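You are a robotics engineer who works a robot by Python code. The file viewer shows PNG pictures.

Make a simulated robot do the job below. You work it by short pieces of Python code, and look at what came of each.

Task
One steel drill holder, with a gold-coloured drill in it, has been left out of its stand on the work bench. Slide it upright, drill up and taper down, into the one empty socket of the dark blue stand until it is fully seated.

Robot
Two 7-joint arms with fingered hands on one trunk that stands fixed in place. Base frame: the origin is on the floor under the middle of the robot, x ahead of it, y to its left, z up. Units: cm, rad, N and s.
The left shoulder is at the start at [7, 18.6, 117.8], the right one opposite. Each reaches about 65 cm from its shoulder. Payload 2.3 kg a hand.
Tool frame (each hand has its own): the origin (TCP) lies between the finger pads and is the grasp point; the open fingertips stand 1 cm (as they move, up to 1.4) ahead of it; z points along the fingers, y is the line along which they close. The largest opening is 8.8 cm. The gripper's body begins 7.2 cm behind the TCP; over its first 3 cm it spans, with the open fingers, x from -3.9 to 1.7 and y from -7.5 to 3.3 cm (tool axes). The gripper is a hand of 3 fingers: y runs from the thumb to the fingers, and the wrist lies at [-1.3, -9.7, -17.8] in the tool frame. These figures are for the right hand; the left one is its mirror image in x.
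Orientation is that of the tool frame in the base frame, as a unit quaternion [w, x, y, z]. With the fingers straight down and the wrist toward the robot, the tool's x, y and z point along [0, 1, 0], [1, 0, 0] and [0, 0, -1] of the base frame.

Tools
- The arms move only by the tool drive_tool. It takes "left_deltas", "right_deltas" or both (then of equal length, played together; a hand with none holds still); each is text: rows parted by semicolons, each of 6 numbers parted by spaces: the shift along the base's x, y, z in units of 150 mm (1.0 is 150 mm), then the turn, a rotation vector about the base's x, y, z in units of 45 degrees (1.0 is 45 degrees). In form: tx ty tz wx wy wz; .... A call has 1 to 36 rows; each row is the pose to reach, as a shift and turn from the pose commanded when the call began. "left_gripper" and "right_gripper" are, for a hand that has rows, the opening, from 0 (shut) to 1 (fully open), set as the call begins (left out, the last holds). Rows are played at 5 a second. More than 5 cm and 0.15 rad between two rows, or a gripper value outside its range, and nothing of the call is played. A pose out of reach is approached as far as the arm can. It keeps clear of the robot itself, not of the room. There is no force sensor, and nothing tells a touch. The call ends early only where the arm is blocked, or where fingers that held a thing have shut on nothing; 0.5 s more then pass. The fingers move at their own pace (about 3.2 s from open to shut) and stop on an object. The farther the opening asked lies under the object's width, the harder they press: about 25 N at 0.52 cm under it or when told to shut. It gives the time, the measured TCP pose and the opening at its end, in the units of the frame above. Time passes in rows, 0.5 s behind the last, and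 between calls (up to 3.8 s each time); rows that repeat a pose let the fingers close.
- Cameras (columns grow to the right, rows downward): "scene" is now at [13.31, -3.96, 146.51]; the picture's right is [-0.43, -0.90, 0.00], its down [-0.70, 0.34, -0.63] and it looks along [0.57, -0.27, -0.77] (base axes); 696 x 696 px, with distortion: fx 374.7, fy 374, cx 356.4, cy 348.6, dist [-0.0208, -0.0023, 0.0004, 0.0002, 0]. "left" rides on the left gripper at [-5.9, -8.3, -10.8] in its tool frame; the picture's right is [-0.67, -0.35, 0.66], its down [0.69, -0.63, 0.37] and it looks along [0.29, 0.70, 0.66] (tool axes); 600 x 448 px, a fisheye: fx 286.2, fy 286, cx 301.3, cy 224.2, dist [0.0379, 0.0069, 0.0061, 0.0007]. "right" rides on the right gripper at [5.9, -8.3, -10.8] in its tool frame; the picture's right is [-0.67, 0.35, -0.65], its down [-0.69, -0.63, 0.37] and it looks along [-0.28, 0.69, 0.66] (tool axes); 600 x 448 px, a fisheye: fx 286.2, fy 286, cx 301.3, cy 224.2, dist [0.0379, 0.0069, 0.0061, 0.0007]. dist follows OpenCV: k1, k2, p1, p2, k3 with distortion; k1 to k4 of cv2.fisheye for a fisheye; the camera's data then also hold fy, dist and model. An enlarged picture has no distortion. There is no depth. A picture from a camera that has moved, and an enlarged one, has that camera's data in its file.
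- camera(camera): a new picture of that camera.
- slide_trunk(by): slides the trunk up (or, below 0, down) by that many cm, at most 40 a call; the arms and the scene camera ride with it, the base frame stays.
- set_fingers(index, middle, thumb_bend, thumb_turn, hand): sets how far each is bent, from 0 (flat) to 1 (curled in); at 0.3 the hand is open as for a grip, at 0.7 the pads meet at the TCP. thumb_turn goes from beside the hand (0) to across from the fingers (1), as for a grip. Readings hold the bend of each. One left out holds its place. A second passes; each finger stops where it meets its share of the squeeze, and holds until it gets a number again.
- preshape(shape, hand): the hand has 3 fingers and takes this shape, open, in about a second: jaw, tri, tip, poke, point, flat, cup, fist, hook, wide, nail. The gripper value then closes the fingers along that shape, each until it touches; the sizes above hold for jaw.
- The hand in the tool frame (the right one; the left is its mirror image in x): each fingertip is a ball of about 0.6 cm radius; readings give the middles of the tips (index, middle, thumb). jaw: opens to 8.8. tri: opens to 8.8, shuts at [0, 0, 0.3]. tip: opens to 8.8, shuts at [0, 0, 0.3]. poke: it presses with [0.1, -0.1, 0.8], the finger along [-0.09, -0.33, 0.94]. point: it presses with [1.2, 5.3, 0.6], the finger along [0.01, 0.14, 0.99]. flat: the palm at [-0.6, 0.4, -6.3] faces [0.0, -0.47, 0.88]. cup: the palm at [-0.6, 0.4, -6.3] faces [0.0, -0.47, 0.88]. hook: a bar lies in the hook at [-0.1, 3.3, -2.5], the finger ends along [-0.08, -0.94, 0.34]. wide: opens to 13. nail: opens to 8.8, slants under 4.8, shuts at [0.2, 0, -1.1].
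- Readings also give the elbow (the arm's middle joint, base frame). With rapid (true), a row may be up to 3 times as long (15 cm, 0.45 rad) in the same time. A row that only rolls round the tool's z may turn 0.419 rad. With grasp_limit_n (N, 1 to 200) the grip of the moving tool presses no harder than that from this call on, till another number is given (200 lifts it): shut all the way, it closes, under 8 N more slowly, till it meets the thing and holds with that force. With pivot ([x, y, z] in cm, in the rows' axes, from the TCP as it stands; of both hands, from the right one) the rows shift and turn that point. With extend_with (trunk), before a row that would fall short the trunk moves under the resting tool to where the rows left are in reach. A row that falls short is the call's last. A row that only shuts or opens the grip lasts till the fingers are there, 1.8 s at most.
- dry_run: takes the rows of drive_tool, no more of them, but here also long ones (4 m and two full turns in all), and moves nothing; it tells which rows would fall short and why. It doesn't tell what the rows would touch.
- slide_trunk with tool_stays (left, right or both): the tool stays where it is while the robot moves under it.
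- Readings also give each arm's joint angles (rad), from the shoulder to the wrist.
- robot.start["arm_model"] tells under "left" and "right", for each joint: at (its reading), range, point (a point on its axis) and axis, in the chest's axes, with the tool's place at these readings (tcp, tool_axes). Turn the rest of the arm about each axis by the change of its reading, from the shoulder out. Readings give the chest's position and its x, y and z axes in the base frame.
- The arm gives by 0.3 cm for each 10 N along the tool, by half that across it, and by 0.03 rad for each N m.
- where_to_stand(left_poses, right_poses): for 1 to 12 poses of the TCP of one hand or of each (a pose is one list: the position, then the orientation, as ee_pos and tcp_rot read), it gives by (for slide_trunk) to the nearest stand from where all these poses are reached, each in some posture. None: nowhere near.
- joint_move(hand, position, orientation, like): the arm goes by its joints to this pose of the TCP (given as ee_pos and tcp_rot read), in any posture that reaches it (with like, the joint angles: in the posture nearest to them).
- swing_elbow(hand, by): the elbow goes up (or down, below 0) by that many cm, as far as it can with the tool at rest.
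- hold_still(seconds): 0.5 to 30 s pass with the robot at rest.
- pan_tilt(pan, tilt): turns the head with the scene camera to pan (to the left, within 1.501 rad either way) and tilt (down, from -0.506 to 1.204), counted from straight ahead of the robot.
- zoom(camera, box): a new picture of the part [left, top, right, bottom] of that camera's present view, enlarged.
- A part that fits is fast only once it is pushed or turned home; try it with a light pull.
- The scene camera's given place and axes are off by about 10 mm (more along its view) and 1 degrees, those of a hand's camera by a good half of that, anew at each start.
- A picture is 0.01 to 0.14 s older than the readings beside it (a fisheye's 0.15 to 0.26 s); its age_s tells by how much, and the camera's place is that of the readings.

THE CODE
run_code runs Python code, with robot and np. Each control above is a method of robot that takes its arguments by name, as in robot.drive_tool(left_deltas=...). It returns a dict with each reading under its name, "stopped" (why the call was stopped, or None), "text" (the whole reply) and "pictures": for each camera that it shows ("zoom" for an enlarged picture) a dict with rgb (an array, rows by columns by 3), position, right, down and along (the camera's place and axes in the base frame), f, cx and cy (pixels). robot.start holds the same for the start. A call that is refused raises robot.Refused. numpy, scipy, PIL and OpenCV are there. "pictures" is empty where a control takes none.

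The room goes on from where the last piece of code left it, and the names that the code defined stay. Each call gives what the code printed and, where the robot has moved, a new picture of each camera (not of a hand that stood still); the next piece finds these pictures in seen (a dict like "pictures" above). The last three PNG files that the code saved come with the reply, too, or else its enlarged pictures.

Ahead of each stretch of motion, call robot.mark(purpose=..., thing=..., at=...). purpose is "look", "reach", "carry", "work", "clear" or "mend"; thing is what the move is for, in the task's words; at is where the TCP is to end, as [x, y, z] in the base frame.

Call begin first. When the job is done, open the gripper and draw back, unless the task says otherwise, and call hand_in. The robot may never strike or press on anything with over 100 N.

Request:
begin()

```text
The code runs in /workdir/runs/start0.
clock: 0.0
left_ee_pos: [44.71, -0.09, 122.71]
left_tcp_rot: [-0.001, 0.707, 0.707, 0.0]
left_width: 8.73
left_shape: jaw
left_bend: [0.3, 0.3, 0.3, 0.97]
left_fingertips: [[-0.47, 4.85, 0.26], [0.88, 4.98, 0.38], [0.06, -4.96, 0.09]]
left_joint angles: [2.478, 0.054, 1.185, 1.134, 1.972, 1.358, -2.154]
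left_elbow: [21.61, 17.73, 135.59]
right_ee_pos: [30.09, -34.15, 120.16]
right_tcp_rot: [0.0, 0.707, 0.707, 0.0]
right_width: 8.75
right_shape: jaw
right_bend: [0.3, 0.3, 0.3, 0.97]
right_fingertips: [[0.49, 4.89, 0.25], [-0.96, 5.03, 0.31], [0.0, -5.0, 0.14]]
right_joint angles: [2.971, -0.216, -1.161, 1.908, 0.901, -1.192, -1.403]
right_elbow: [11.82, -16.06, 140.2]
trunk travel left (down, up): [-73.6, 10.4]
chest position: [0.46, -0.17, 117.84]
chest axes: [[1.0, -0.0002, -0.0038], [0.0002, 1.0, 0.0015], [0.0038, -0.0015, 1.0]]
head pan, tilt: [-0.449, 0.881]
at 0 s; pictures: scene, right, left
```

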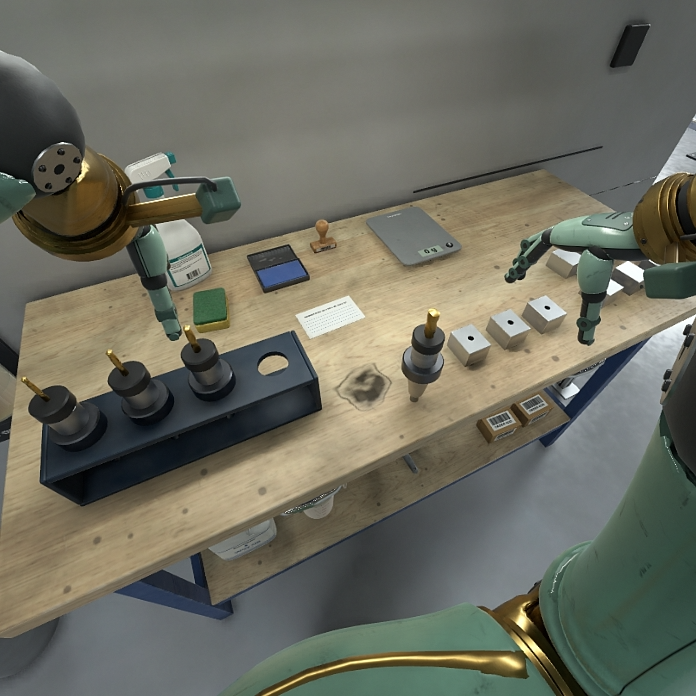

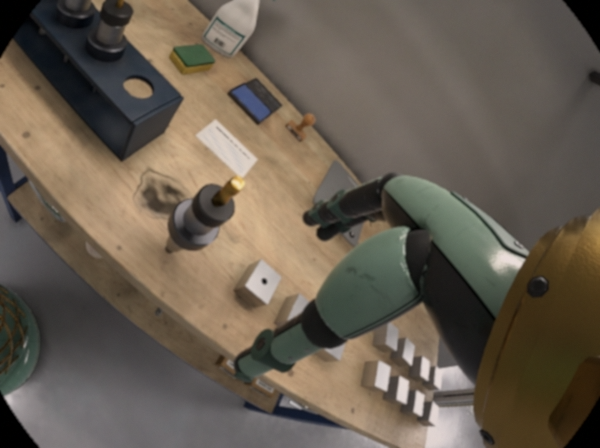

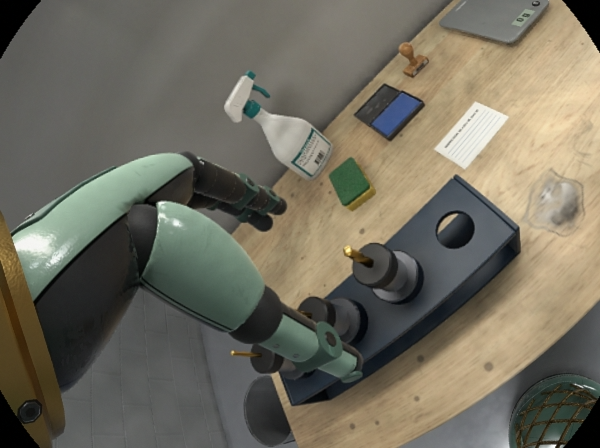

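```python
import numpy as np, json
from PIL import Image
st=robot.start
print(st.keys())
for k,v in st['pictures'].items():
    print(k,{a:b for a,b in v.items() if a!='rgb'})
print(st['arm_model'])
z1=robot.zoom(camera='scene',box=[365,295,485,415])
z2=robot.zoom(camera='scene',box=[170,300,330,460])
z3=robot.zoom(camera='right',box=[150,160,260,270])
for i,z in enumerate([z1,z2,z3]):
    p=z['pictures']['zoom']; print({a:b for a,b in p.items() if a!='rgb'}, p['rgb'].shape)
    Image.fromarray(p['rgb']).save(f'z{i}.png')
```

```text
dict_keys(['stopped', 'text', 'clock', 'left_ee_pos', 'left_tcp_rot', 'left_width', 'left_shape', 'left_bend', 'left_fingertips', 'left_joint angles', 'left_elbow', 'right_ee_pos', 'right_tcp_rot', 'right_width', 'right_shape', 'right_bend', 'right_fingertips', 'right_joint angles', 'right_elbow', 'trunk travel left (down, up)', 'chest position', 'chest axes', 'head pan, tilt', 'pictures', 'arm_model'])
scene {'position': array([ 13.31,  -3.96, 146.51]), 'right': array([-4.339e-01, -9.010e-01,  3.000e-04]), 'down': array([-0.698 ,  0.336 , -0.6324]), 'along': array([ 0.5697, -0.2746, -0.7747]), 'f': 374.7, 'cx': 356.4, 'cy': 348.6, 'fy': 374.0, 'dist': array([-0.0208, -0.0023,  0.0004,  0.0002,  0.    ]), 'model': 'radial', 'age_s': 0.09}
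right {'position': array([ 21.6 , -28.28, 130.99]), 'right': array([ 0.3483, -0.6713,  0.6542]), 'down': array([-0.6292, -0.6847, -0.3677]), 'along': array([ 0.6949, -0.2835, -0.6609]), 'f': 286.2, 'cx': 301.3, 'cy': 224.2, 'fy': 286.0, 'dist': array([0.0379, 0.0069, 0.0061, 0.0007]), 'model': 'fisheye', 'age_s': 0.177}
left {'position': array([ 36.52,  -5.86, 133.58]), 'right': array([-0.3488, -0.6694, -0.656 ]), 'down': array([-0.6309,  0.6853, -0.3638]), 'along': array([ 0.693 ,  0.2869, -0.6614]), 'f': 286.2, 'cx': 301.3, 'cy': 224.2, 'fy': 286.0, 'dist': array([0.0379, 0.0069, 0.0061, 0.0007]), 'model': 'fisheye', 'age_s': 0.206}
{'left': {'at': [2.47924, 0.05341, 1.18438, 1.13446, 1.9717, 1.35856, -2.15461], 'range': [[-1.15192, 2.96706], [-0.40143, 2.56563], [-2.56563, 2.56563], [0.03491, 2.51327], [-2.86234, 2.86234], [-2.00713, 2.00713], [-3.00197, 3.00197]], 'point': [[6.56, 13.4, -0.02], [6.56, 18.77, -0.03], [10.75, 19.15, 5.39], [21.3, 17.89, 17.6], [26.01, 13.4, 20.52], [33.99, 1.68, 22.84], [37.33, 1.67, 18.47]], 'axis': [[0.0, -1.0, 0.0015], [-0.7908, 0.0009, 0.612], [-0.6112, -0.0546, -0.7896], [0.7202, 0.3755, -0.5834], [-0.5559, 0.8154, -0.1613], [0.6632, 0.5521, 0.5053], [-0.607, 0.0018, 0.7947]], 'slides': [False, False, False, False, False, False, False], 'tcp': [43.8, 0.38, 5.12], 'tool_axes': [[0.0002, 1.0, -0.0022], [1.0, -0.0002, 0.0065], [0.0065, -0.0022, -1.0]]}, 'right': {'at': [2.9702, -0.21572, -1.16082, 1.90782, 0.90111, -1.19241, -1.40307], 'range': [[-1.15192, 2.96706], [-0.40143, 2.56563], [-2.56563, 2.56563], [0.03491, 2.51327], [-2.86234, 2.86234], [-2.00713, 2.00713], [-3.00197, 3.00197]], 'point': [[6.56, -13.04, 0.02], [6.56, -18.42, 0.02], [7.68, -16.94, 6.63], [11.27, -15.55, 22.35], [14.3, -21.95, 23.21], [19.29, -35.12, 20.38],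 [22.63, -35.13, 16.01]], 'axis': [[0.0, -1.0, 0.0015], [0.986, -0.0003, -0.1668], [0.1629, 0.2155, 0.9628], [0.89, 0.389, -0.2377], [0.348, -0.9165, -0.1971], [-0.7834, -0.1688, -0.5982], [0.6071, -0.0016, -0.7946]], 'slides': [False, False, False, False, False, False, False], 'tcp': [29.1, -33.89, 2.66], 'tool_axes': [[-0.0004, 1.0, -0.0024], [1.0, 0.0005, 0.0067], [0.0067, -0.0023, -1.0]]}}
{'position': array([ 13.31,  -3.96, 146.51]), 'right': array([-4.339e-01, -9.010e-01,  3.000e-04]), 'down': array([-0.698 ,  0.336 , -0.6324]), 'along': array([ 0.5697, -0.2746, -0.7747]), 'f': 2163.0, 'cx': -49.0, 'cy': 310.7, 'age_s': 0.09} (696, 696, 3)
{'position': array([ 13.31,  -3.96, 146.51]), 'right': array([-4.339e-01, -9.010e-01,  3.000e-04]), 'down': array([-0.698 ,  0.336 , -0.6324]), 'along': array([ 0.5697, -0.2746, -0.7747]), 'f': 1615.6, 'cx': 809.7, 'cy': 211.3, 'age_s': 0.09} (696, 696, 3)
{'position': array([ 21.6 , -28.28, 130.99]), 'right': array([ 0.3483, -0.6713,  0.6542]), 'down': array([-0.6292, -0.6847, -0.3677]), 'along': array([ 0.6949, -0.2835, -0.6609]), 'f': 1362.1, 'cx': 797.6, 'cy': 349.4, 'age_s': 0.177} (600, 600, 3)
at 0 s; pictures: z0.png, z1.png, z2.png
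```

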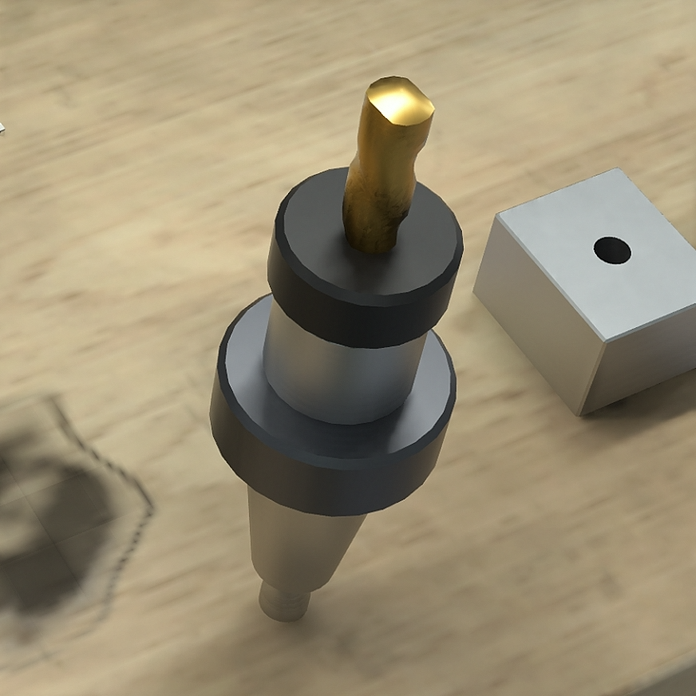

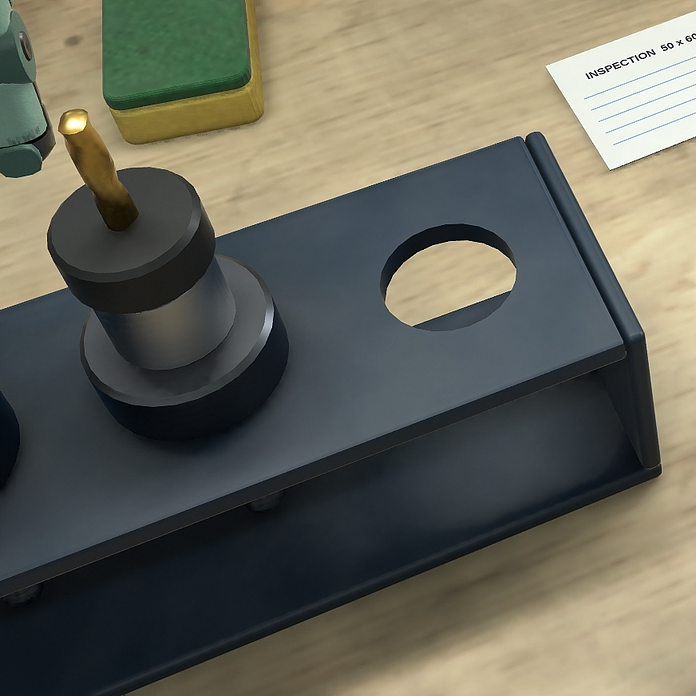

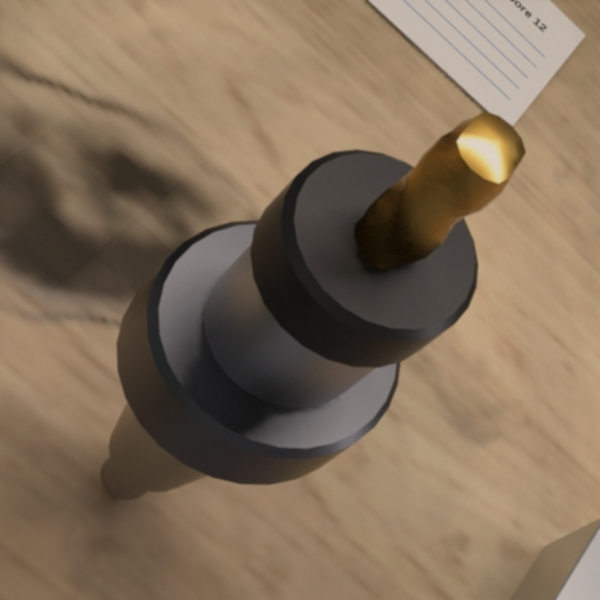

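```python
Z={'s_hold':z1['pictures']['zoom'],'s_sock':z2['pictures']['zoom'],'r_hold':z3['pictures']['zoom']}
def zm(name,cam,box,save=True):
    p=robot.zoom(camera=cam,box=box)['pictures']['zoom']; Z[name]=p
    if save: Image.fromarray(p['rgb']).save(name+'.png')
    print(name,{a:b for a,b in p.items() if a in('f','cx','cy')})
    return p
zm('r_sock','right',[70,40,200,170])
zm('l_sock','left',[410,160,540,290])
zm('s_stand','scene',[20,300,330,610])
```

```text
r_sock {'f': 744.4, 'cx': 876.5, 'cy': 723.2}
l_sock {'f': 889.4, 'cx': -353.1, 'cy': 296.6}
s_stand {'f': 811.1, 'cx': 753.0, 'cy': 109.0}
at 0 s; pictures: r_sock.png, l_sock.png, s_stand.png
```

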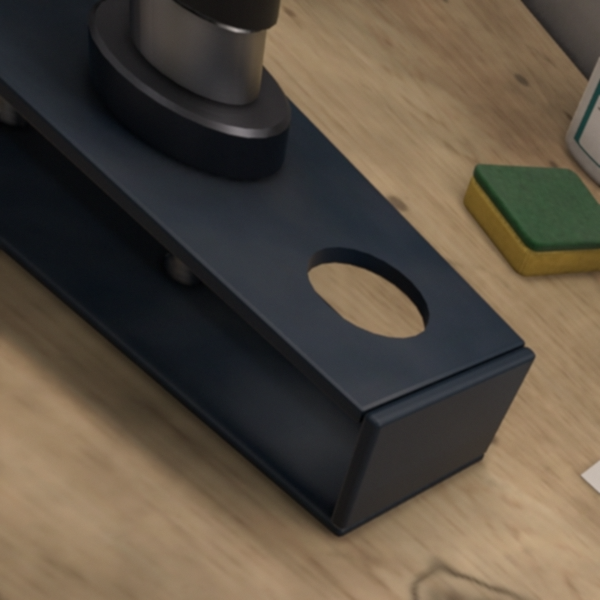

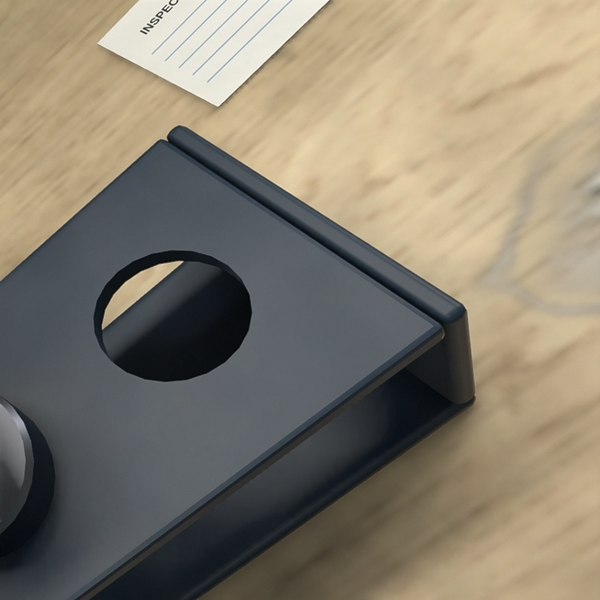

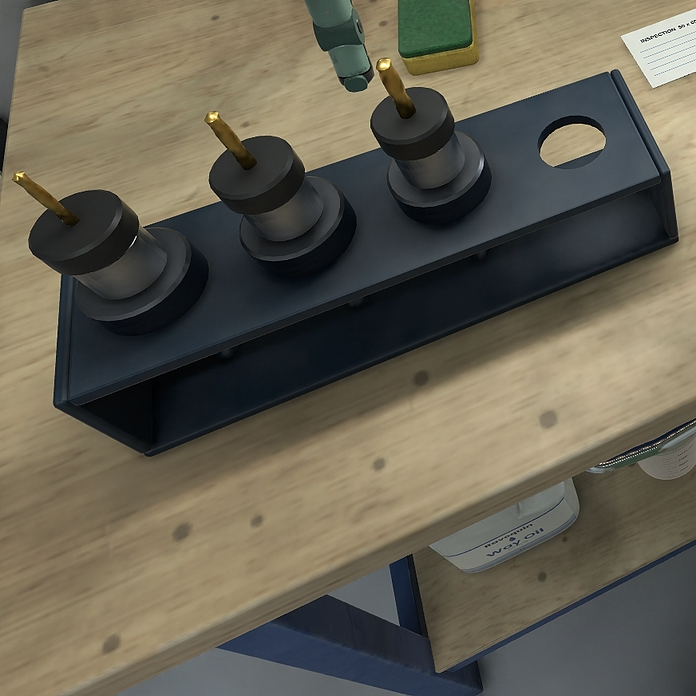

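```python
import cv2
from scipy.spatial.transform import Rotation as Rot
from scipy.optimize import least_squares
def Rc(p):
    R=np.array([p['right'],p['down'],p['along']]).T
    u,s,vt=np.linalg.svd(R); return u@vt
def Kof(p): return np.array([[p['f'],0,p['cx']],[0,p.get('fy',p['f']),p['cy']],[0,0,1.]])
def raycam(p,uv):
    uv=np.array(uv,float).reshape(-1,1,2)
    m=p.get('model')
    if m=='fisheye': n=cv2.fisheye.undistortPoints(uv,Kof(p),np.array(p['dist'],float))
    elif m=='radial': n=cv2.undistortPoints(uv,Kof(p),np.array(p['dist'],float))
    else: n=(uv-[p['cx'],p['cy']])/p['f']
    n=n.reshape(-1,2); d=np.c_[n,np.ones(len(n))]
    return d/np.linalg.norm(d,axis=1)[:,None]
def ray(p,uv): return (Rc(p)@raycam(p,uv).T).T
def proj(p,X):
    X=np.array(X,float).reshape(-1,3); c=(X-p['position'])@Rc(p)
    m=p.get('model')
    if m=='fisheye':
        r=np.hypot(c[:,0],c[:,1]); th=np.arctan2(r,c[:,2]); k=p['dist']
        td=th*(1+k[0]*th**2+k[1]*th**4+k[2]*th**6+k[3]*th**8)
        return np.c_[p['f']*td*c[:,0]/r+p['cx'],p['fy']*td*c[:,1]/r+p['cy']]
    if m=='radial':
        return cv2.projectPoints(c,np.zeros(3),np.zeros(3),Kof(p),np.array(p['dist'],float))[0].reshape(-1,2)
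    return c[:,:2]/c[:,2:]*p['f']+[p['cx'],p['cy']]
def tri(obs):
    A=np.zeros((3,3));b=np.zeros(3);L=[]
    for p,uv in obs:
        d=ray(p,uv)[0];M=np.eye(3)-np.outer(d,d);A+=M;b+=M@p['position'];L.append((M,p['position']))
    X=np.linalg.solve(A,b)
    return X.round(2),[round(float(np.linalg.norm(M@(X-o))),2) for M,o in L]
def onz(p,uv,z):
    d=ray(p,uv); return p['position']+d*((z-p['position'][2])/d[:,2])[:,None]
S0=st['pictures']
print('socket',tri([(Z['s_sock'],(448.5,277)),(Z['r_sock'],(368.5,292)),(Z['l_sock'],(173,316))]))
print('plate corner far',tri([(Z['s_sock'],(523,137)),(Z['r_sock'],(524,345)),(Z['l_sock'],(163,140))]))
print('plate corner near',tri([(Z['s_sock'],(625,348)),(Z['r_sock'],(362,410)),(Z['l_sock'],(443,329))]))
print('base corner',tri([(Z['s_sock'],(660,474)),(Z['r_sock'],(340,535)),(Z['l_sock'],(474,402))]))
print('card',tri([(Z['s_sock'],(546,65)),(Z['l_sock'],(98,44))]),tri([(Z['s_sock'],(610,169)),(Z['l_sock'],(219,106)),(Z['r_sock'],(581,476))]))
print('drill tip',tri([(Z['s_hold'],(401,99)),(Z['r_hold'],(489,150))]))
print('nut top',tri([(Z['s_hold'],(369,234)),(Z['r_hold'],(385,239))]))
print('stud',tri([(Z['s_hold'],(284,602)),(Z['r_hold'],(124,475))]))
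zm('s_mid','scene',[180,200,480,500]);zm('r_mid','right',[130,10,330,210]);zm('l_mid','left',[310,20,590,300])
```

```text
socket (array([51.37, -8.07, 99.08]), [0.6, 0.44, 0.99])
plate corner far (array([ 56.96, -12.81,  98.98]), [0.59, 0.54, 1.08])
plate corner near (array([ 45.81, -12.83,  99.03]), [0.7, 0.29, 0.97])
base corner (array([ 45.95, -13.52,  89.37]), [0.7, 0.28, 0.97])
card (array([ 72.63, -18.  ,  86.65]), [0.9, 0.9]) (array([ 62.03, -17.55,  89.51]), [0.7, 1.21, 0.55])
drill tip (array([ 41.16, -29.15, 110.19]), [0.05, 0.05])
nut top (array([ 41.13, -29.03, 105.62]), [0.05, 0.05])
stud (array([ 41.05, -28.9 ,  88.27]), [0.04, 0.04])
s_mid {'f': 860.2, 'cx': 409.6, 'cy': 344.8}
r_mid {'f': 613.8, 'cx': 514.8, 'cy': 630.5}
l_mid {'f': 236.8, 'cx': 92.1, 'cy': 507.6}
at 0 s; pictures: s_mid.png, r_mid.png, l_mid.png
```

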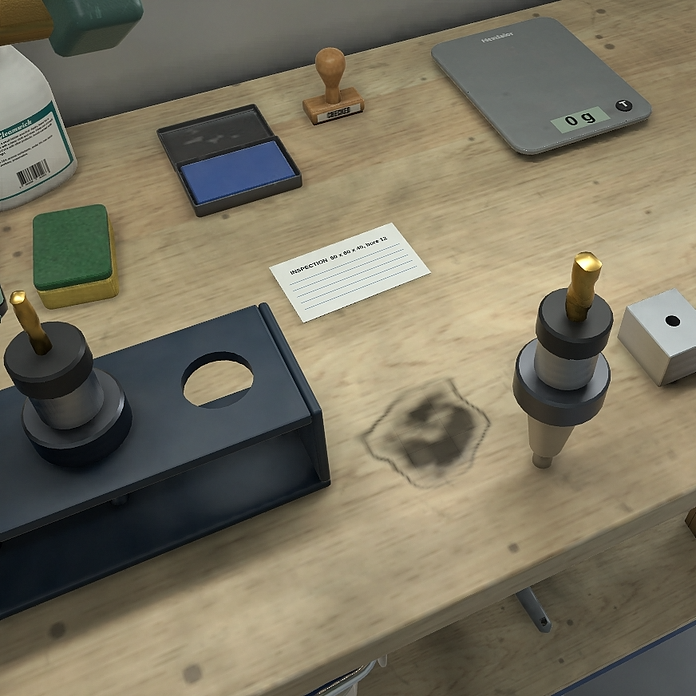

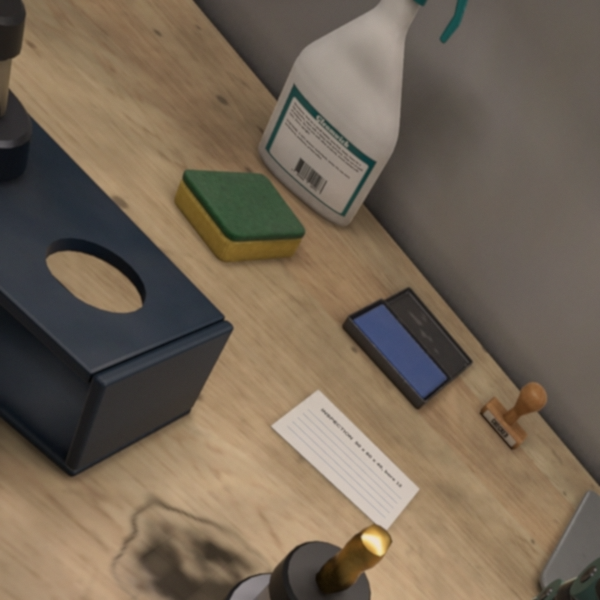

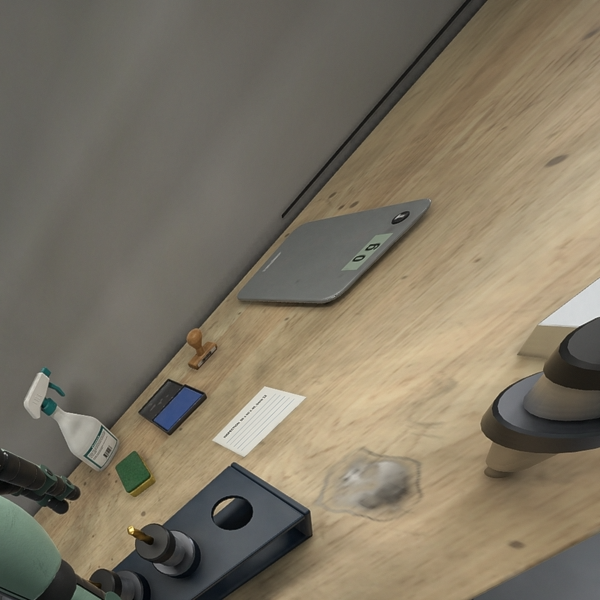

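```python
from PIL import ImageDraw
def Rq(q): return Rot.from_quat([q[1],q[2],q[3],q[0]]).as_matrix()
def qR(R):
    q=Rot.from_matrix(R).as_quat(); return [float(q[3]),float(q[0]),float(q[1]),float(q[2])]
def tips(r,h): return np.array(r[h+'_ee_pos'])+(Rq(r[h+'_tcp_rot'])@np.array(r[h+'_fingertips']).T).T
def over(p,name,pts=None,rad=None,lines=None):
    im=Image.fromarray(p['rgb']).convert('RGB');d=ImageDraw.Draw(im)
    if pts is not None:
        for X in pts:
            u,v=proj(p,X)[0]
            r=3 if rad is None else rad*p['f']/((X-p['position'])@p['along'])
            d.ellipse([u-r,v-r,u+r,v+r],outline=(255,0,0)); d.ellipse([u-1,v-1,u+1,v+1],fill=(255,0,0))
    for L in (lines or []):
        d.line([tuple(a) for a in proj(p,L)],fill=(255,0,0))
    im.save(name+'.png')
zm('s_rf','scene',[490,230,620,360],False); over(Z['s_rf'],'a',tips(st,'right'),0.6)
zm('r_rf','right',[200,190,400,390],False); over(Z['r_rf'],'b',tips(st,'right'),0.6)
zm('s_lf','scene',[110,240,220,350],False); over(Z['s_lf'],'c',tips(st,'left'),0.6)
```

```text
s_rf {'f': 1956.6, 'cx': -699.3, 'cy': 632.6}
r_rf {'f': 742.0, 'cx': 304.1, 'cy': 96.9}
s_lf {'f': 2316.0, 'cx': 1541.7, 'cy': 684.2}
at 0 s; pictures: a.png, b.png, c.png
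```

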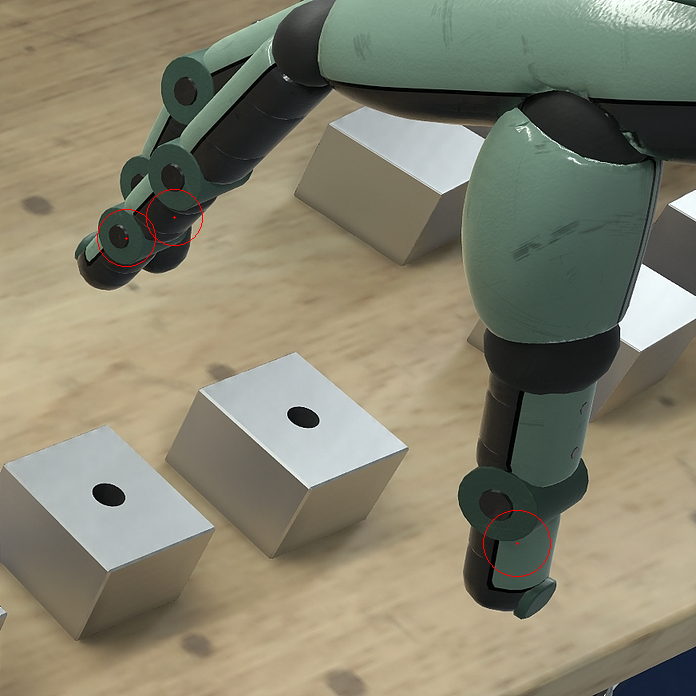

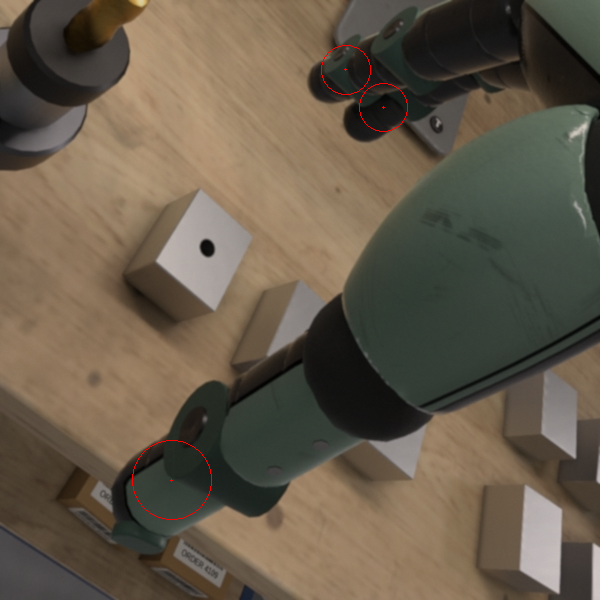

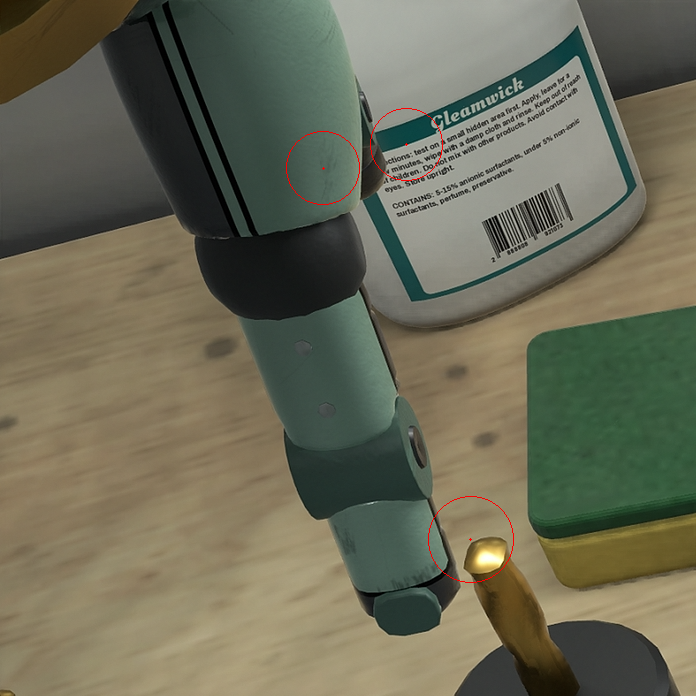

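```python
zm('r_f1','right',[290,195,350,255]);zm('r_f2','right',[220,325,290,395]);zm('l_f1','left',[240,182,300,242])
```

```text
r_f1 {'f': 2238.2, 'cx': 151.8, 'cy': 293.3}
r_f2 {'f': 1873.1, 'cx': 644.2, 'cy': -685.6}
l_f1 {'f': 2238.2, 'cx': 549.3, 'cy': 397.8}
at 0 s; pictures: r_f1.png, r_f2.png, l_f1.png
```

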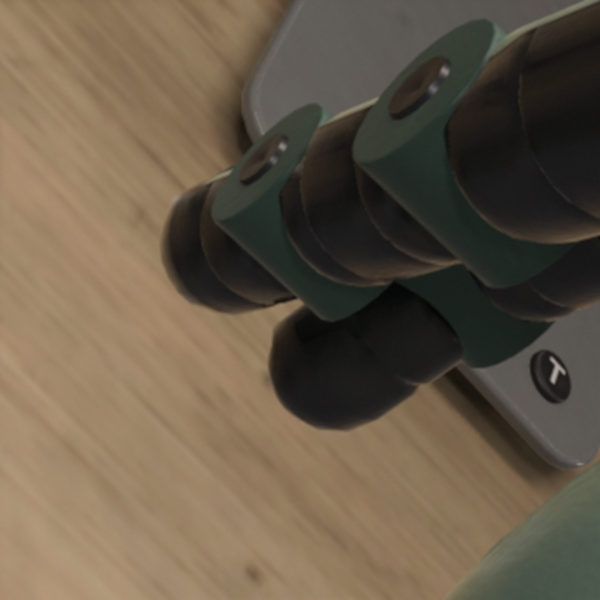

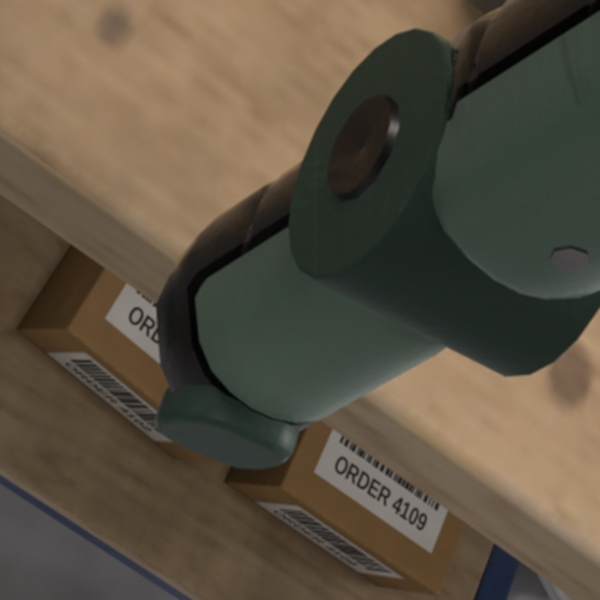

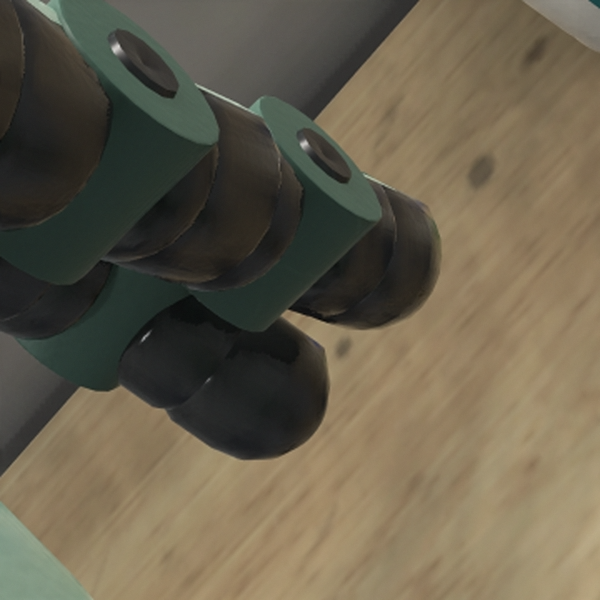

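```python
zm('l_f2','left',[310,325,380,395]);zm('s_f1','scene',[490,245,545,300]);zm('s_f2','scene',[560,300,615,355])
```

```text
l_f2 {'f': 1880.9, 'cx': -26.7, 'cy': -688.4}
s_f1 {'f': 4657.1, 'cx': -1665.3, 'cy': 1301.0}
s_f2 {'f': 4614.4, 'cx': -2522.9, 'cy': 612.3}
at 0 s; pictures: l_f2.png, s_f1.png, s_f2.png
```

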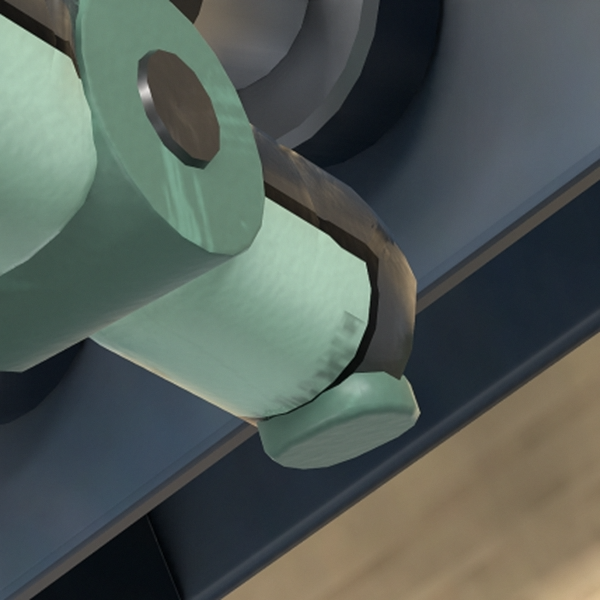

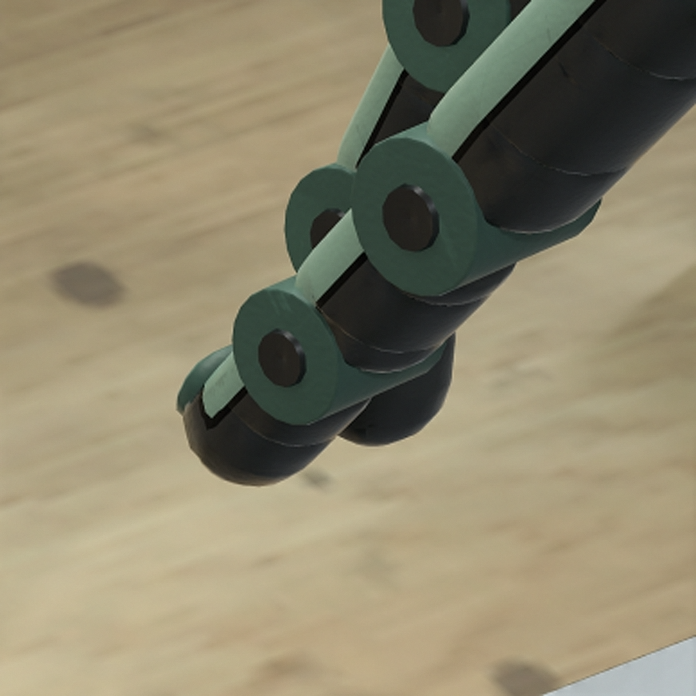

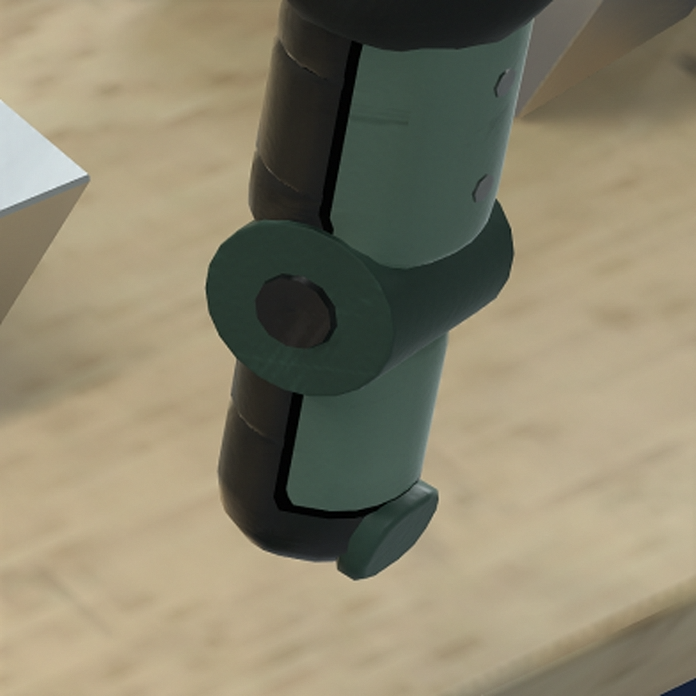

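```python
def corr(p,par):
    q=dict(p);R=Rc(p)@Rot.from_rotvec(par[3:6]).as_matrix()
    q['position']=p['position']+Rc(p)@par[:3];q['right'],q['down'],q['along']=R.T
    return q
feat={
'sock':[('s_sock',(448.5,277)),('r_sock',(368.5,292)),('l_sock',(173,316))],
'pf':[('s_sock',(523,137)),('r_sock',(524,345)),('l_sock',(163,140))],
'pn':[('s_sock',(625,348)),('r_sock',(362,410)),('l_sock',(443,329))],
'bc':[('s_sock',(660,474)),('r_sock',(340,535)),('l_sock',(474,402))],
'c1':[('s_sock',(546,65)),('l_sock',(98,44)),('r_mid',(318,390))],
'c2':[('s_sock',(610,169)),('l_sock',(219,106)),('r_sock',(581,476))],
'c3':[('s_mid',(431,272)),('l_mid',(305.5,397))],
'c4':[('s_mid',(393,223)),('l_mid',(267,386.5)),('r_mid',(420,489))],
'tip':[('s_hold',(401,99)),('r_hold',(489,150))],
'nut':[('s_hold',(369,234)),('r_hold',(385,239))],
'stud':[('s_hold',(284,602)),('r_hold',(124,475)),('l_mid',(497,471))],
'stamp':[('s_mid',(330.5,62)),('r_mid',(533,396.5)),('l_mid',(194,337))],
'knot1':[('s_mid',(513.5,548)),('l_mid',(516.5,544.5))],
'tip3':[('s_sock',(73,122)),('l_mid',(131,530))],
}
print(proj(Z['l_f1'],tips(st,'left')[:2]),proj(Z['l_f2'],tips(st,'left')[2]))
print(proj(Z['r_f1'],tips(st,'right')[:2]),proj(Z['r_f2'],tips(st,'right')[2]))
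tr,tl=tips(st,'right'),tips(st,'left')
known=[('r_f1',(234,241),tr[0]),('r_f1',(339,360),tr[1]),('r_f2',(265,326),tr[2]),
('l_f1',(366,256),tl[0]),('l_f1',(258,389),tl[1]),('l_f2',(302,308),tl[2]),
('s_f1',(256,416),tr[0]),('s_f1',(380,377),tr[1]),('s_f2',(318,474),tr[2]),('s_lf',(408,578),tl[2])]
names=list(feat)
ci={'s':0,'r':1,'l':2}
def angres(n,uv,X,cp):
    q=corr(Z[n],cp[ci[n[0]]]);d=ray(q,uv)[0];v=X-q['position'];D=np.linalg.norm(v)
    return (v/D-d),D
def res(x):
    cp=x[:18].reshape(3,6);P=dict(zip(names,x[18:].reshape(-1,3)));r=[]
    r+=list(cp[0]/[.7,.7,1.2,.012,.012,.012]);r+=list(cp[1]/[.4,.4,.6,.007,.007,.007]);r+=list(cp[2]/[.4,.4,.6,.007,.007,.007])
    for k in names:
        for n,uv in feat[k]:
            e,D=angres(n,uv,P[k],cp); r+=list(e/(0.003 if n=='l_mid' else 0.0015))
    for n,uv,X in known:
        e,D=angres(n,uv,X,cp); r+=list(e*D/0.08)
    for a in ['c2','c3','c4','knot1','stud','bc']: r.append((P[a][2]-P['c1'][2])/(0.1 if a[0] in 'ck' else 0.3))
    r.append((P['pf'][2]-P['sock'][2])/.1);r.append((P['pn'][2]-P['sock'][2])/.1)
    r+=list((P['nut'][:2]-P['stud'][:2])/.1)
    return np.array(r)
x0=np.r_[np.zeros(18),np.concatenate([tri([(Z[n],uv) for n,uv in feat[k]])[0] for k in names])]
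sol=least_squares(res,x0);CP=sol.x[:18].reshape(3,6)
np.set_printoptions(suppress=True,precision=3,linewidth=150)
cov=np.linalg.inv(sol.jac.T@sol.jac);sd=np.sqrt(np.diag(cov))
print(sol.cost,CP)
for i,k in enumerate(names): print(k,sol.x[18+3*i:21+3*i],sd[18+3*i:21+3*i])
for n,uv,X in known:
    e,D=angres(n,uv,X,CP);print(n,e*D)
```

```text
[[450.52040062 330.03324779]
 [347.93627595 439.42767319]] [[336.70157179 313.54396941]]
[[278.04105189 211.89804702]
 [392.0318464  325.26322937]] [[310.47990971 282.00923274]]
19.206502274623297 [[ 0.484 -0.423  0.679  0.004  0.003 -0.001]
 [ 0.261 -0.383 -0.138 -0.006  0.007  0.001]
 [ 0.413  0.462  0.916 -0.002  0.007  0.009]]
sock [51.046 -8.455 99.691] [0.209 0.096 0.275]
pf [ 56.467 -13.09   99.623] [0.255 0.1   0.283]
pn [ 45.661 -13.034  99.656] [0.177 0.086 0.268]
bc [ 45.788 -13.751  90.125] [0.216 0.108 0.379]
c1 [ 69.135 -17.399  90.097] [0.423 0.146 0.408]
c2 [ 61.576 -17.823  90.092] [0.355 0.132 0.412]
c3 [ 62.306 -30.461  90.09 ] [0.39  0.214 0.419]
c4 [ 69.657 -30.121  90.136] [0.452 0.194 0.42 ]
tip [ 40.766 -29.255 111.272] [0.164 0.085 0.188]
nut [ 40.79  -29.17  106.861] [0.177 0.098 0.227]
stud [ 40.795 -29.156  89.972] [0.187 0.127 0.377]
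stamp [ 88.589 -31.883  96.107] [0.832 0.262 0.533]
knot1 [ 35.444 -23.516  90.08 ] [0.184 0.152 0.414]
tip3 [ 51.143   0.511 112.129] [0.34  0.132 0.392]
r_f1 [-0.032  0.004 -0.039]
r_f1 [0.033 0.001 0.038]
r_f2 [ 0.021  0.041 -0.016]
l_f1 [-0.045  0.003 -0.056]
l_f1 [ 0.02  -0.091 -0.032]
l_f2 [0.025 0.062 0.042]
s_f1 [-0.052 -0.029 -0.01 ]
s_f1 [ 0.05  -0.007  0.048]
s_f2 [-0.03  -0.002 -0.011]
s_lf [0.018 0.021 0.024]
at 0 s; pictures: none, as the robot has not moved
```

```python
def C(n): return corr(Z[n],CP[ci[n[0]]])
def circ(c,r,z,n=72):
    t=np.linspace(0,2*np.pi,n+1);return np.c_[c[0]+r*np.cos(t),c[1]+r*np.sin(t),np.full(n+1,z)]
def fitcirc(obs,z0,cfix=None):
    def f(x):
        c=x[2:4] if cfix is None else cfix
        return np.concatenate([np.linalg.norm(onz(C(n),uv,x[0])[:,:2]-c,axis=1)-x[1] for n,uv in obs])
    c0=onz(C(obs[0][0]),obs[0][1],z0).mean(0)[:2]
    s=least_squares(f,[z0,2]+([] if cfix is not None else list(c0)));return s.x,np.abs(s.fun).max()
print('socket',fitcirc([('s_sock',[(380,287),(400,246),(455,223),(500,236),(517,268),(495,310),(440,331),(398,319)]),
 ('l_sock',[(94,320),(115,274),(175,250),(228,266),(252,312),(228,360),(170,381),(117,365)]),
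 ('r_sock',[(308,270),(340,247),(400,270),(429,313),(398,338),(340,314)])],99.7))
print('nut top inner',fitcirc([('s_hold',[(285,225),(305,183),(335,168),(440,199),(457,242),(435,281),(378,295),(310,272)]),
 ('r_hold',[(294,222),(308,176),(358,152),(477,262),(455,312),(400,330),(325,290)])],106.9))
print('flange top inner',fitcirc([('s_hold',[(226,365),(240,318),(268,296),(450,385),(430,430),(385,455),(330,458),(255,425)]),
 ('r_hold',[(160,305),(178,255),(225,227),(395,375),(365,425),(300,448),(225,425),(178,375)])],102))
H=np.array([40.79,-29.17])
print('nut bottom',fitcirc([('s_hold',[(272,298),(310,335),(360,347),(410,340),(440,318)]),('r_hold',[(252,260),(268,310),(315,352),(370,366)])],105,H))
print('body base',fitcirc([('s_hold',[(266,368),(295,408),(345,423),(390,412),(412,385)]),('r_hold',[(204,322),(218,366),(255,397),(300,407)])],102,H))
print('flange bottom',fitcirc([('s_hold',[(212,435),(250,488),(330,516),(400,502),(433,467)]),('r_hold',[(118,350),(135,420),(195,470),(260,484)])],100,H))
```

```text
socket (array([99.732,  2.435, 51.163, -8.455]), np.float64(0.0503446840951125))
nut top inner (array([106.907,   2.106,  40.83 , -29.244]), np.float64(0.035843842056018094))
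flange top inner (array([101.384,   2.945,  40.861, -29.219]), np.float64(0.06494412593390697))
nut bottom (array([105.174,   2.277]), np.float64(0.06419526278714915))
body base (array([101.673,   1.966]), np.float64(0.051864952852945345))
flange bottom (array([99.115,  3.104]), np.float64(0.07683708922502941))
at 0 s; pictures: none, as the robot has not moved
```

```python
H=np.array([40.84,-29.23]);SK=np.array([51.15,-8.45,99.72])
PROF=[(0.75,0),(1.27,2.6),(2.22,9.2),(3.15,9.2),(3.15,11.2),(2.95,11.4),(2.0,11.4),(2.28,15.05),(2.28,16.72),(2.1,16.9),(0.6,21.2)]
def model(c,z0): return [circ(c,r,z0+h) for r,h in PROF]
over(C('s_hold'),'a',lines=model(H,90));over(C('r_hold'),'b',lines=model(H,90))
over(C('s_stand'),'c',lines=model([51.15,0.55],90.5)+model([51.15,9.55],90.5)+model([51.15,18.55],90.5)+[circ(SK,2.43,SK[2])])
for uv in [(19,178),(211,116),(384,64)]:
    d=ray(C('s_stand'),uv)[0];o=C('s_stand')['position'];print(o+d*(51.15-o[0])/d[0])
def rows(P,W=None):
    P=np.array(P,float);W=np.zeros_like(P) if W is None else np.array(W,float)
    return '; '.join(' '.join(f'{v:.5f}' for v in np.r_[p/15,w/(np.pi/4)]) for p,w in zip(P,W))
R0=np.array(st['right_ee_pos']);L0=np.array(st['left_ee_pos'])
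wp=np.array([[40.84,-29.13,113.5],[40.84,-29.13,106.4],[40.84,-29.13,112],[43,-25,118.5],[51.15,-8.35,118.5],[51.15,-8.35,106.9],[51.15,-8.35,117]])
r=robot.dry_run(right_deltas=rows(wp-R0),left_deltas=rows([[-5,18,0]]*len(wp)));print(r['text'])
```

```text
[ 51.15   18.574 112.084]
[ 51.15    9.511 112.248]
[ 51.15    0.487 112.134]
right hand would fall short: row 5 (row 5: the arm would meet the robot's body; short by 18.5 cm and 0.0 rad; another posture of the arm reaches the last pose; with extend_with the robot looks for a place from which the rows are in reach)
left fingertips at the last pose, as now bent (base frame): [[44.4, 17.7, 122.5], [44.5, 19.1, 122.4], [34.5, 18.2, 122.5]]
right fingertips at the last pose, as now bent (base frame): [[55.8, -7.8, 116.9], [55.9, -9.2, 116.8], [45.9, -8.3, 117.0]]
at 0 s; pictures: scene, a.png, b.png, c.png
```

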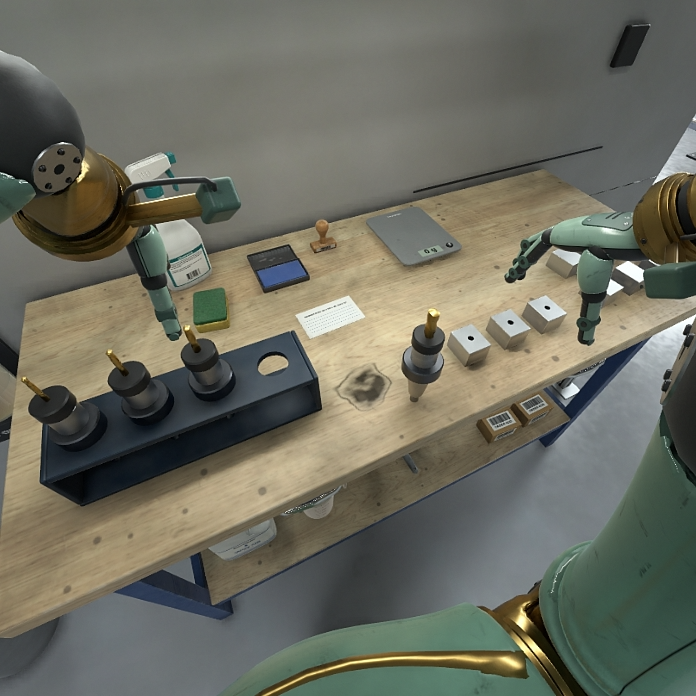

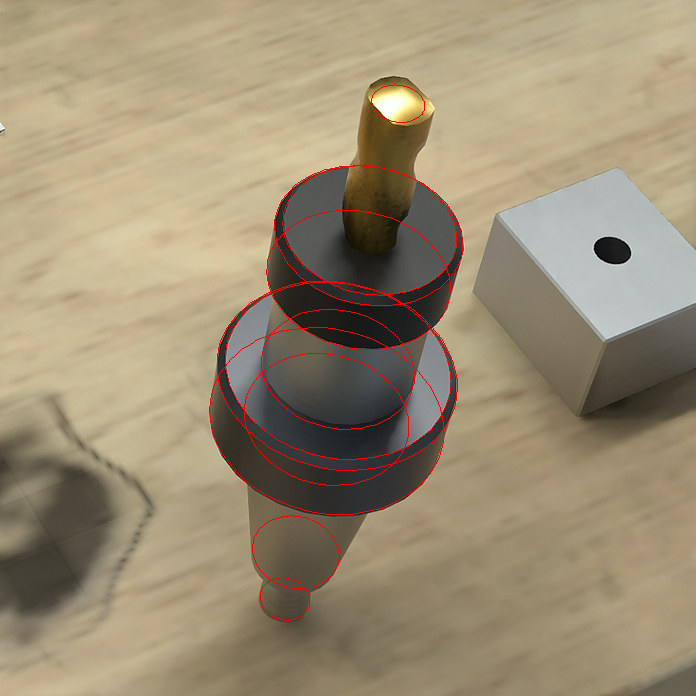

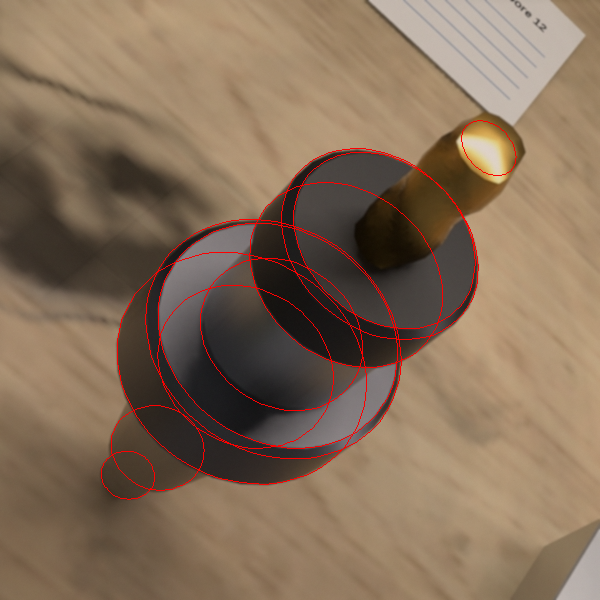

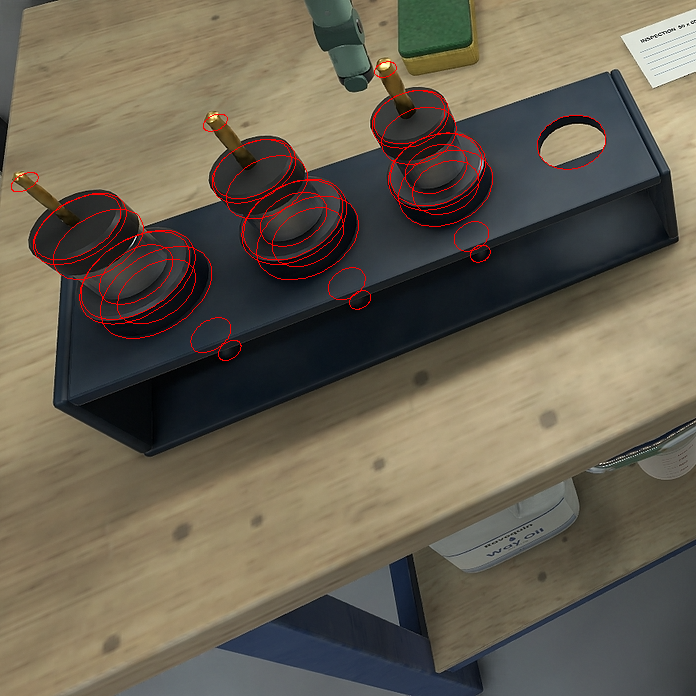

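```python
seg=[np.array([43,-25,118.5])+(np.array([51.15,-8.35,118.5])-[43,-25,118.5])*t for t in np.linspace(0.1,1,10)]
wp2=np.array(list(wp[:4])+seg+list(wp[5:]))
r=robot.dry_run(right_deltas=rows(wp2-R0),left_deltas=rows([[-5,18,0]]*len(wp2)));print(r['text'])
r=robot.dry_run(right_deltas=rows(wp2-R0),left_deltas=rows([[-10,30,0]]*len(wp2)));print(r['text'])
r=robot.dry_run(right_deltas=rows(wp2-R0));print(r['text'])
print(wp2)
```

```text
right hand would fall short: row 5, 14 (row 5: the arm would meet the robot's body; short by 0.9 cm and 0.0 rad; another posture of the arm reaches the last pose; with extend_with the robot looks for a place from which the rows are in reach)
left fingertips at the last pose, as now bent (base frame): [[44.4, 17.7, 122.5], [44.5, 19.1, 122.4], [34.5, 18.2, 122.5]]
right fingertips at the last pose, as now bent (base frame): [[55.8, -7.8, 116.9], [55.9, -9.2, 116.8], [45.9, -8.3, 117.0]]
right hand would fall short: row 5 (row 5: the arm would meet the robot's body; short by 0.9 cm and 0.0 rad; another posture of the arm reaches the last pose; with extend_with the robot looks for a place from which the rows are in reach)
left fingertips at the last pose, as now bent (base frame): [[39.4, 29.7, 122.5], [39.5, 31.1, 122.4], [29.5, 30.2, 122.5]]
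right fingertips at the last pose, as now bent (base frame): [[55.8, -7.8, 116.9], [55.9, -9.2, 116.8], [45.9, -8.3, 117.0]]
right hand would fall short: row 5, 14 (row 5: the arm would meet the robot's body; short by 0.8 cm and 0.0 rad; another posture of the arm reaches the last pose; with extend_with the robot looks for a place from which the rows are in reach)
right fingertips at the last pose, as now bent (base frame): [[55.8, -7.8, 116.9], [55.9, -9.2, 116.8], [45.9, -8.3, 117.0]]
[[ 40.84  -29.13  113.5  ]
 [ 40.84  -29.13  106.4  ]
 [ 40.84  -29.13  112.   ]
 [ 43.    -25.    118.5  ]
 [ 43.815 -23.335 118.5  ]
 [ 44.63  -21.67  118.5  ]
 [ 45.445 -20.005 118.5  ]
 [ 46.26  -18.34  118.5  ]
 [ 47.075 -16.675 118.5  ]
 [ 47.89  -15.01  118.5  ]
 [ 48.705 -13.345 118.5  ]
 [ 49.52  -11.68  118.5  ]
 [ 50.335 -10.015 118.5  ]
 [ 51.15   -8.35  118.5  ]
 [ 51.15   -8.35  106.9  ]
 [ 51.15   -8.35  117.   ]]
at 0 s; pictures: scene
```

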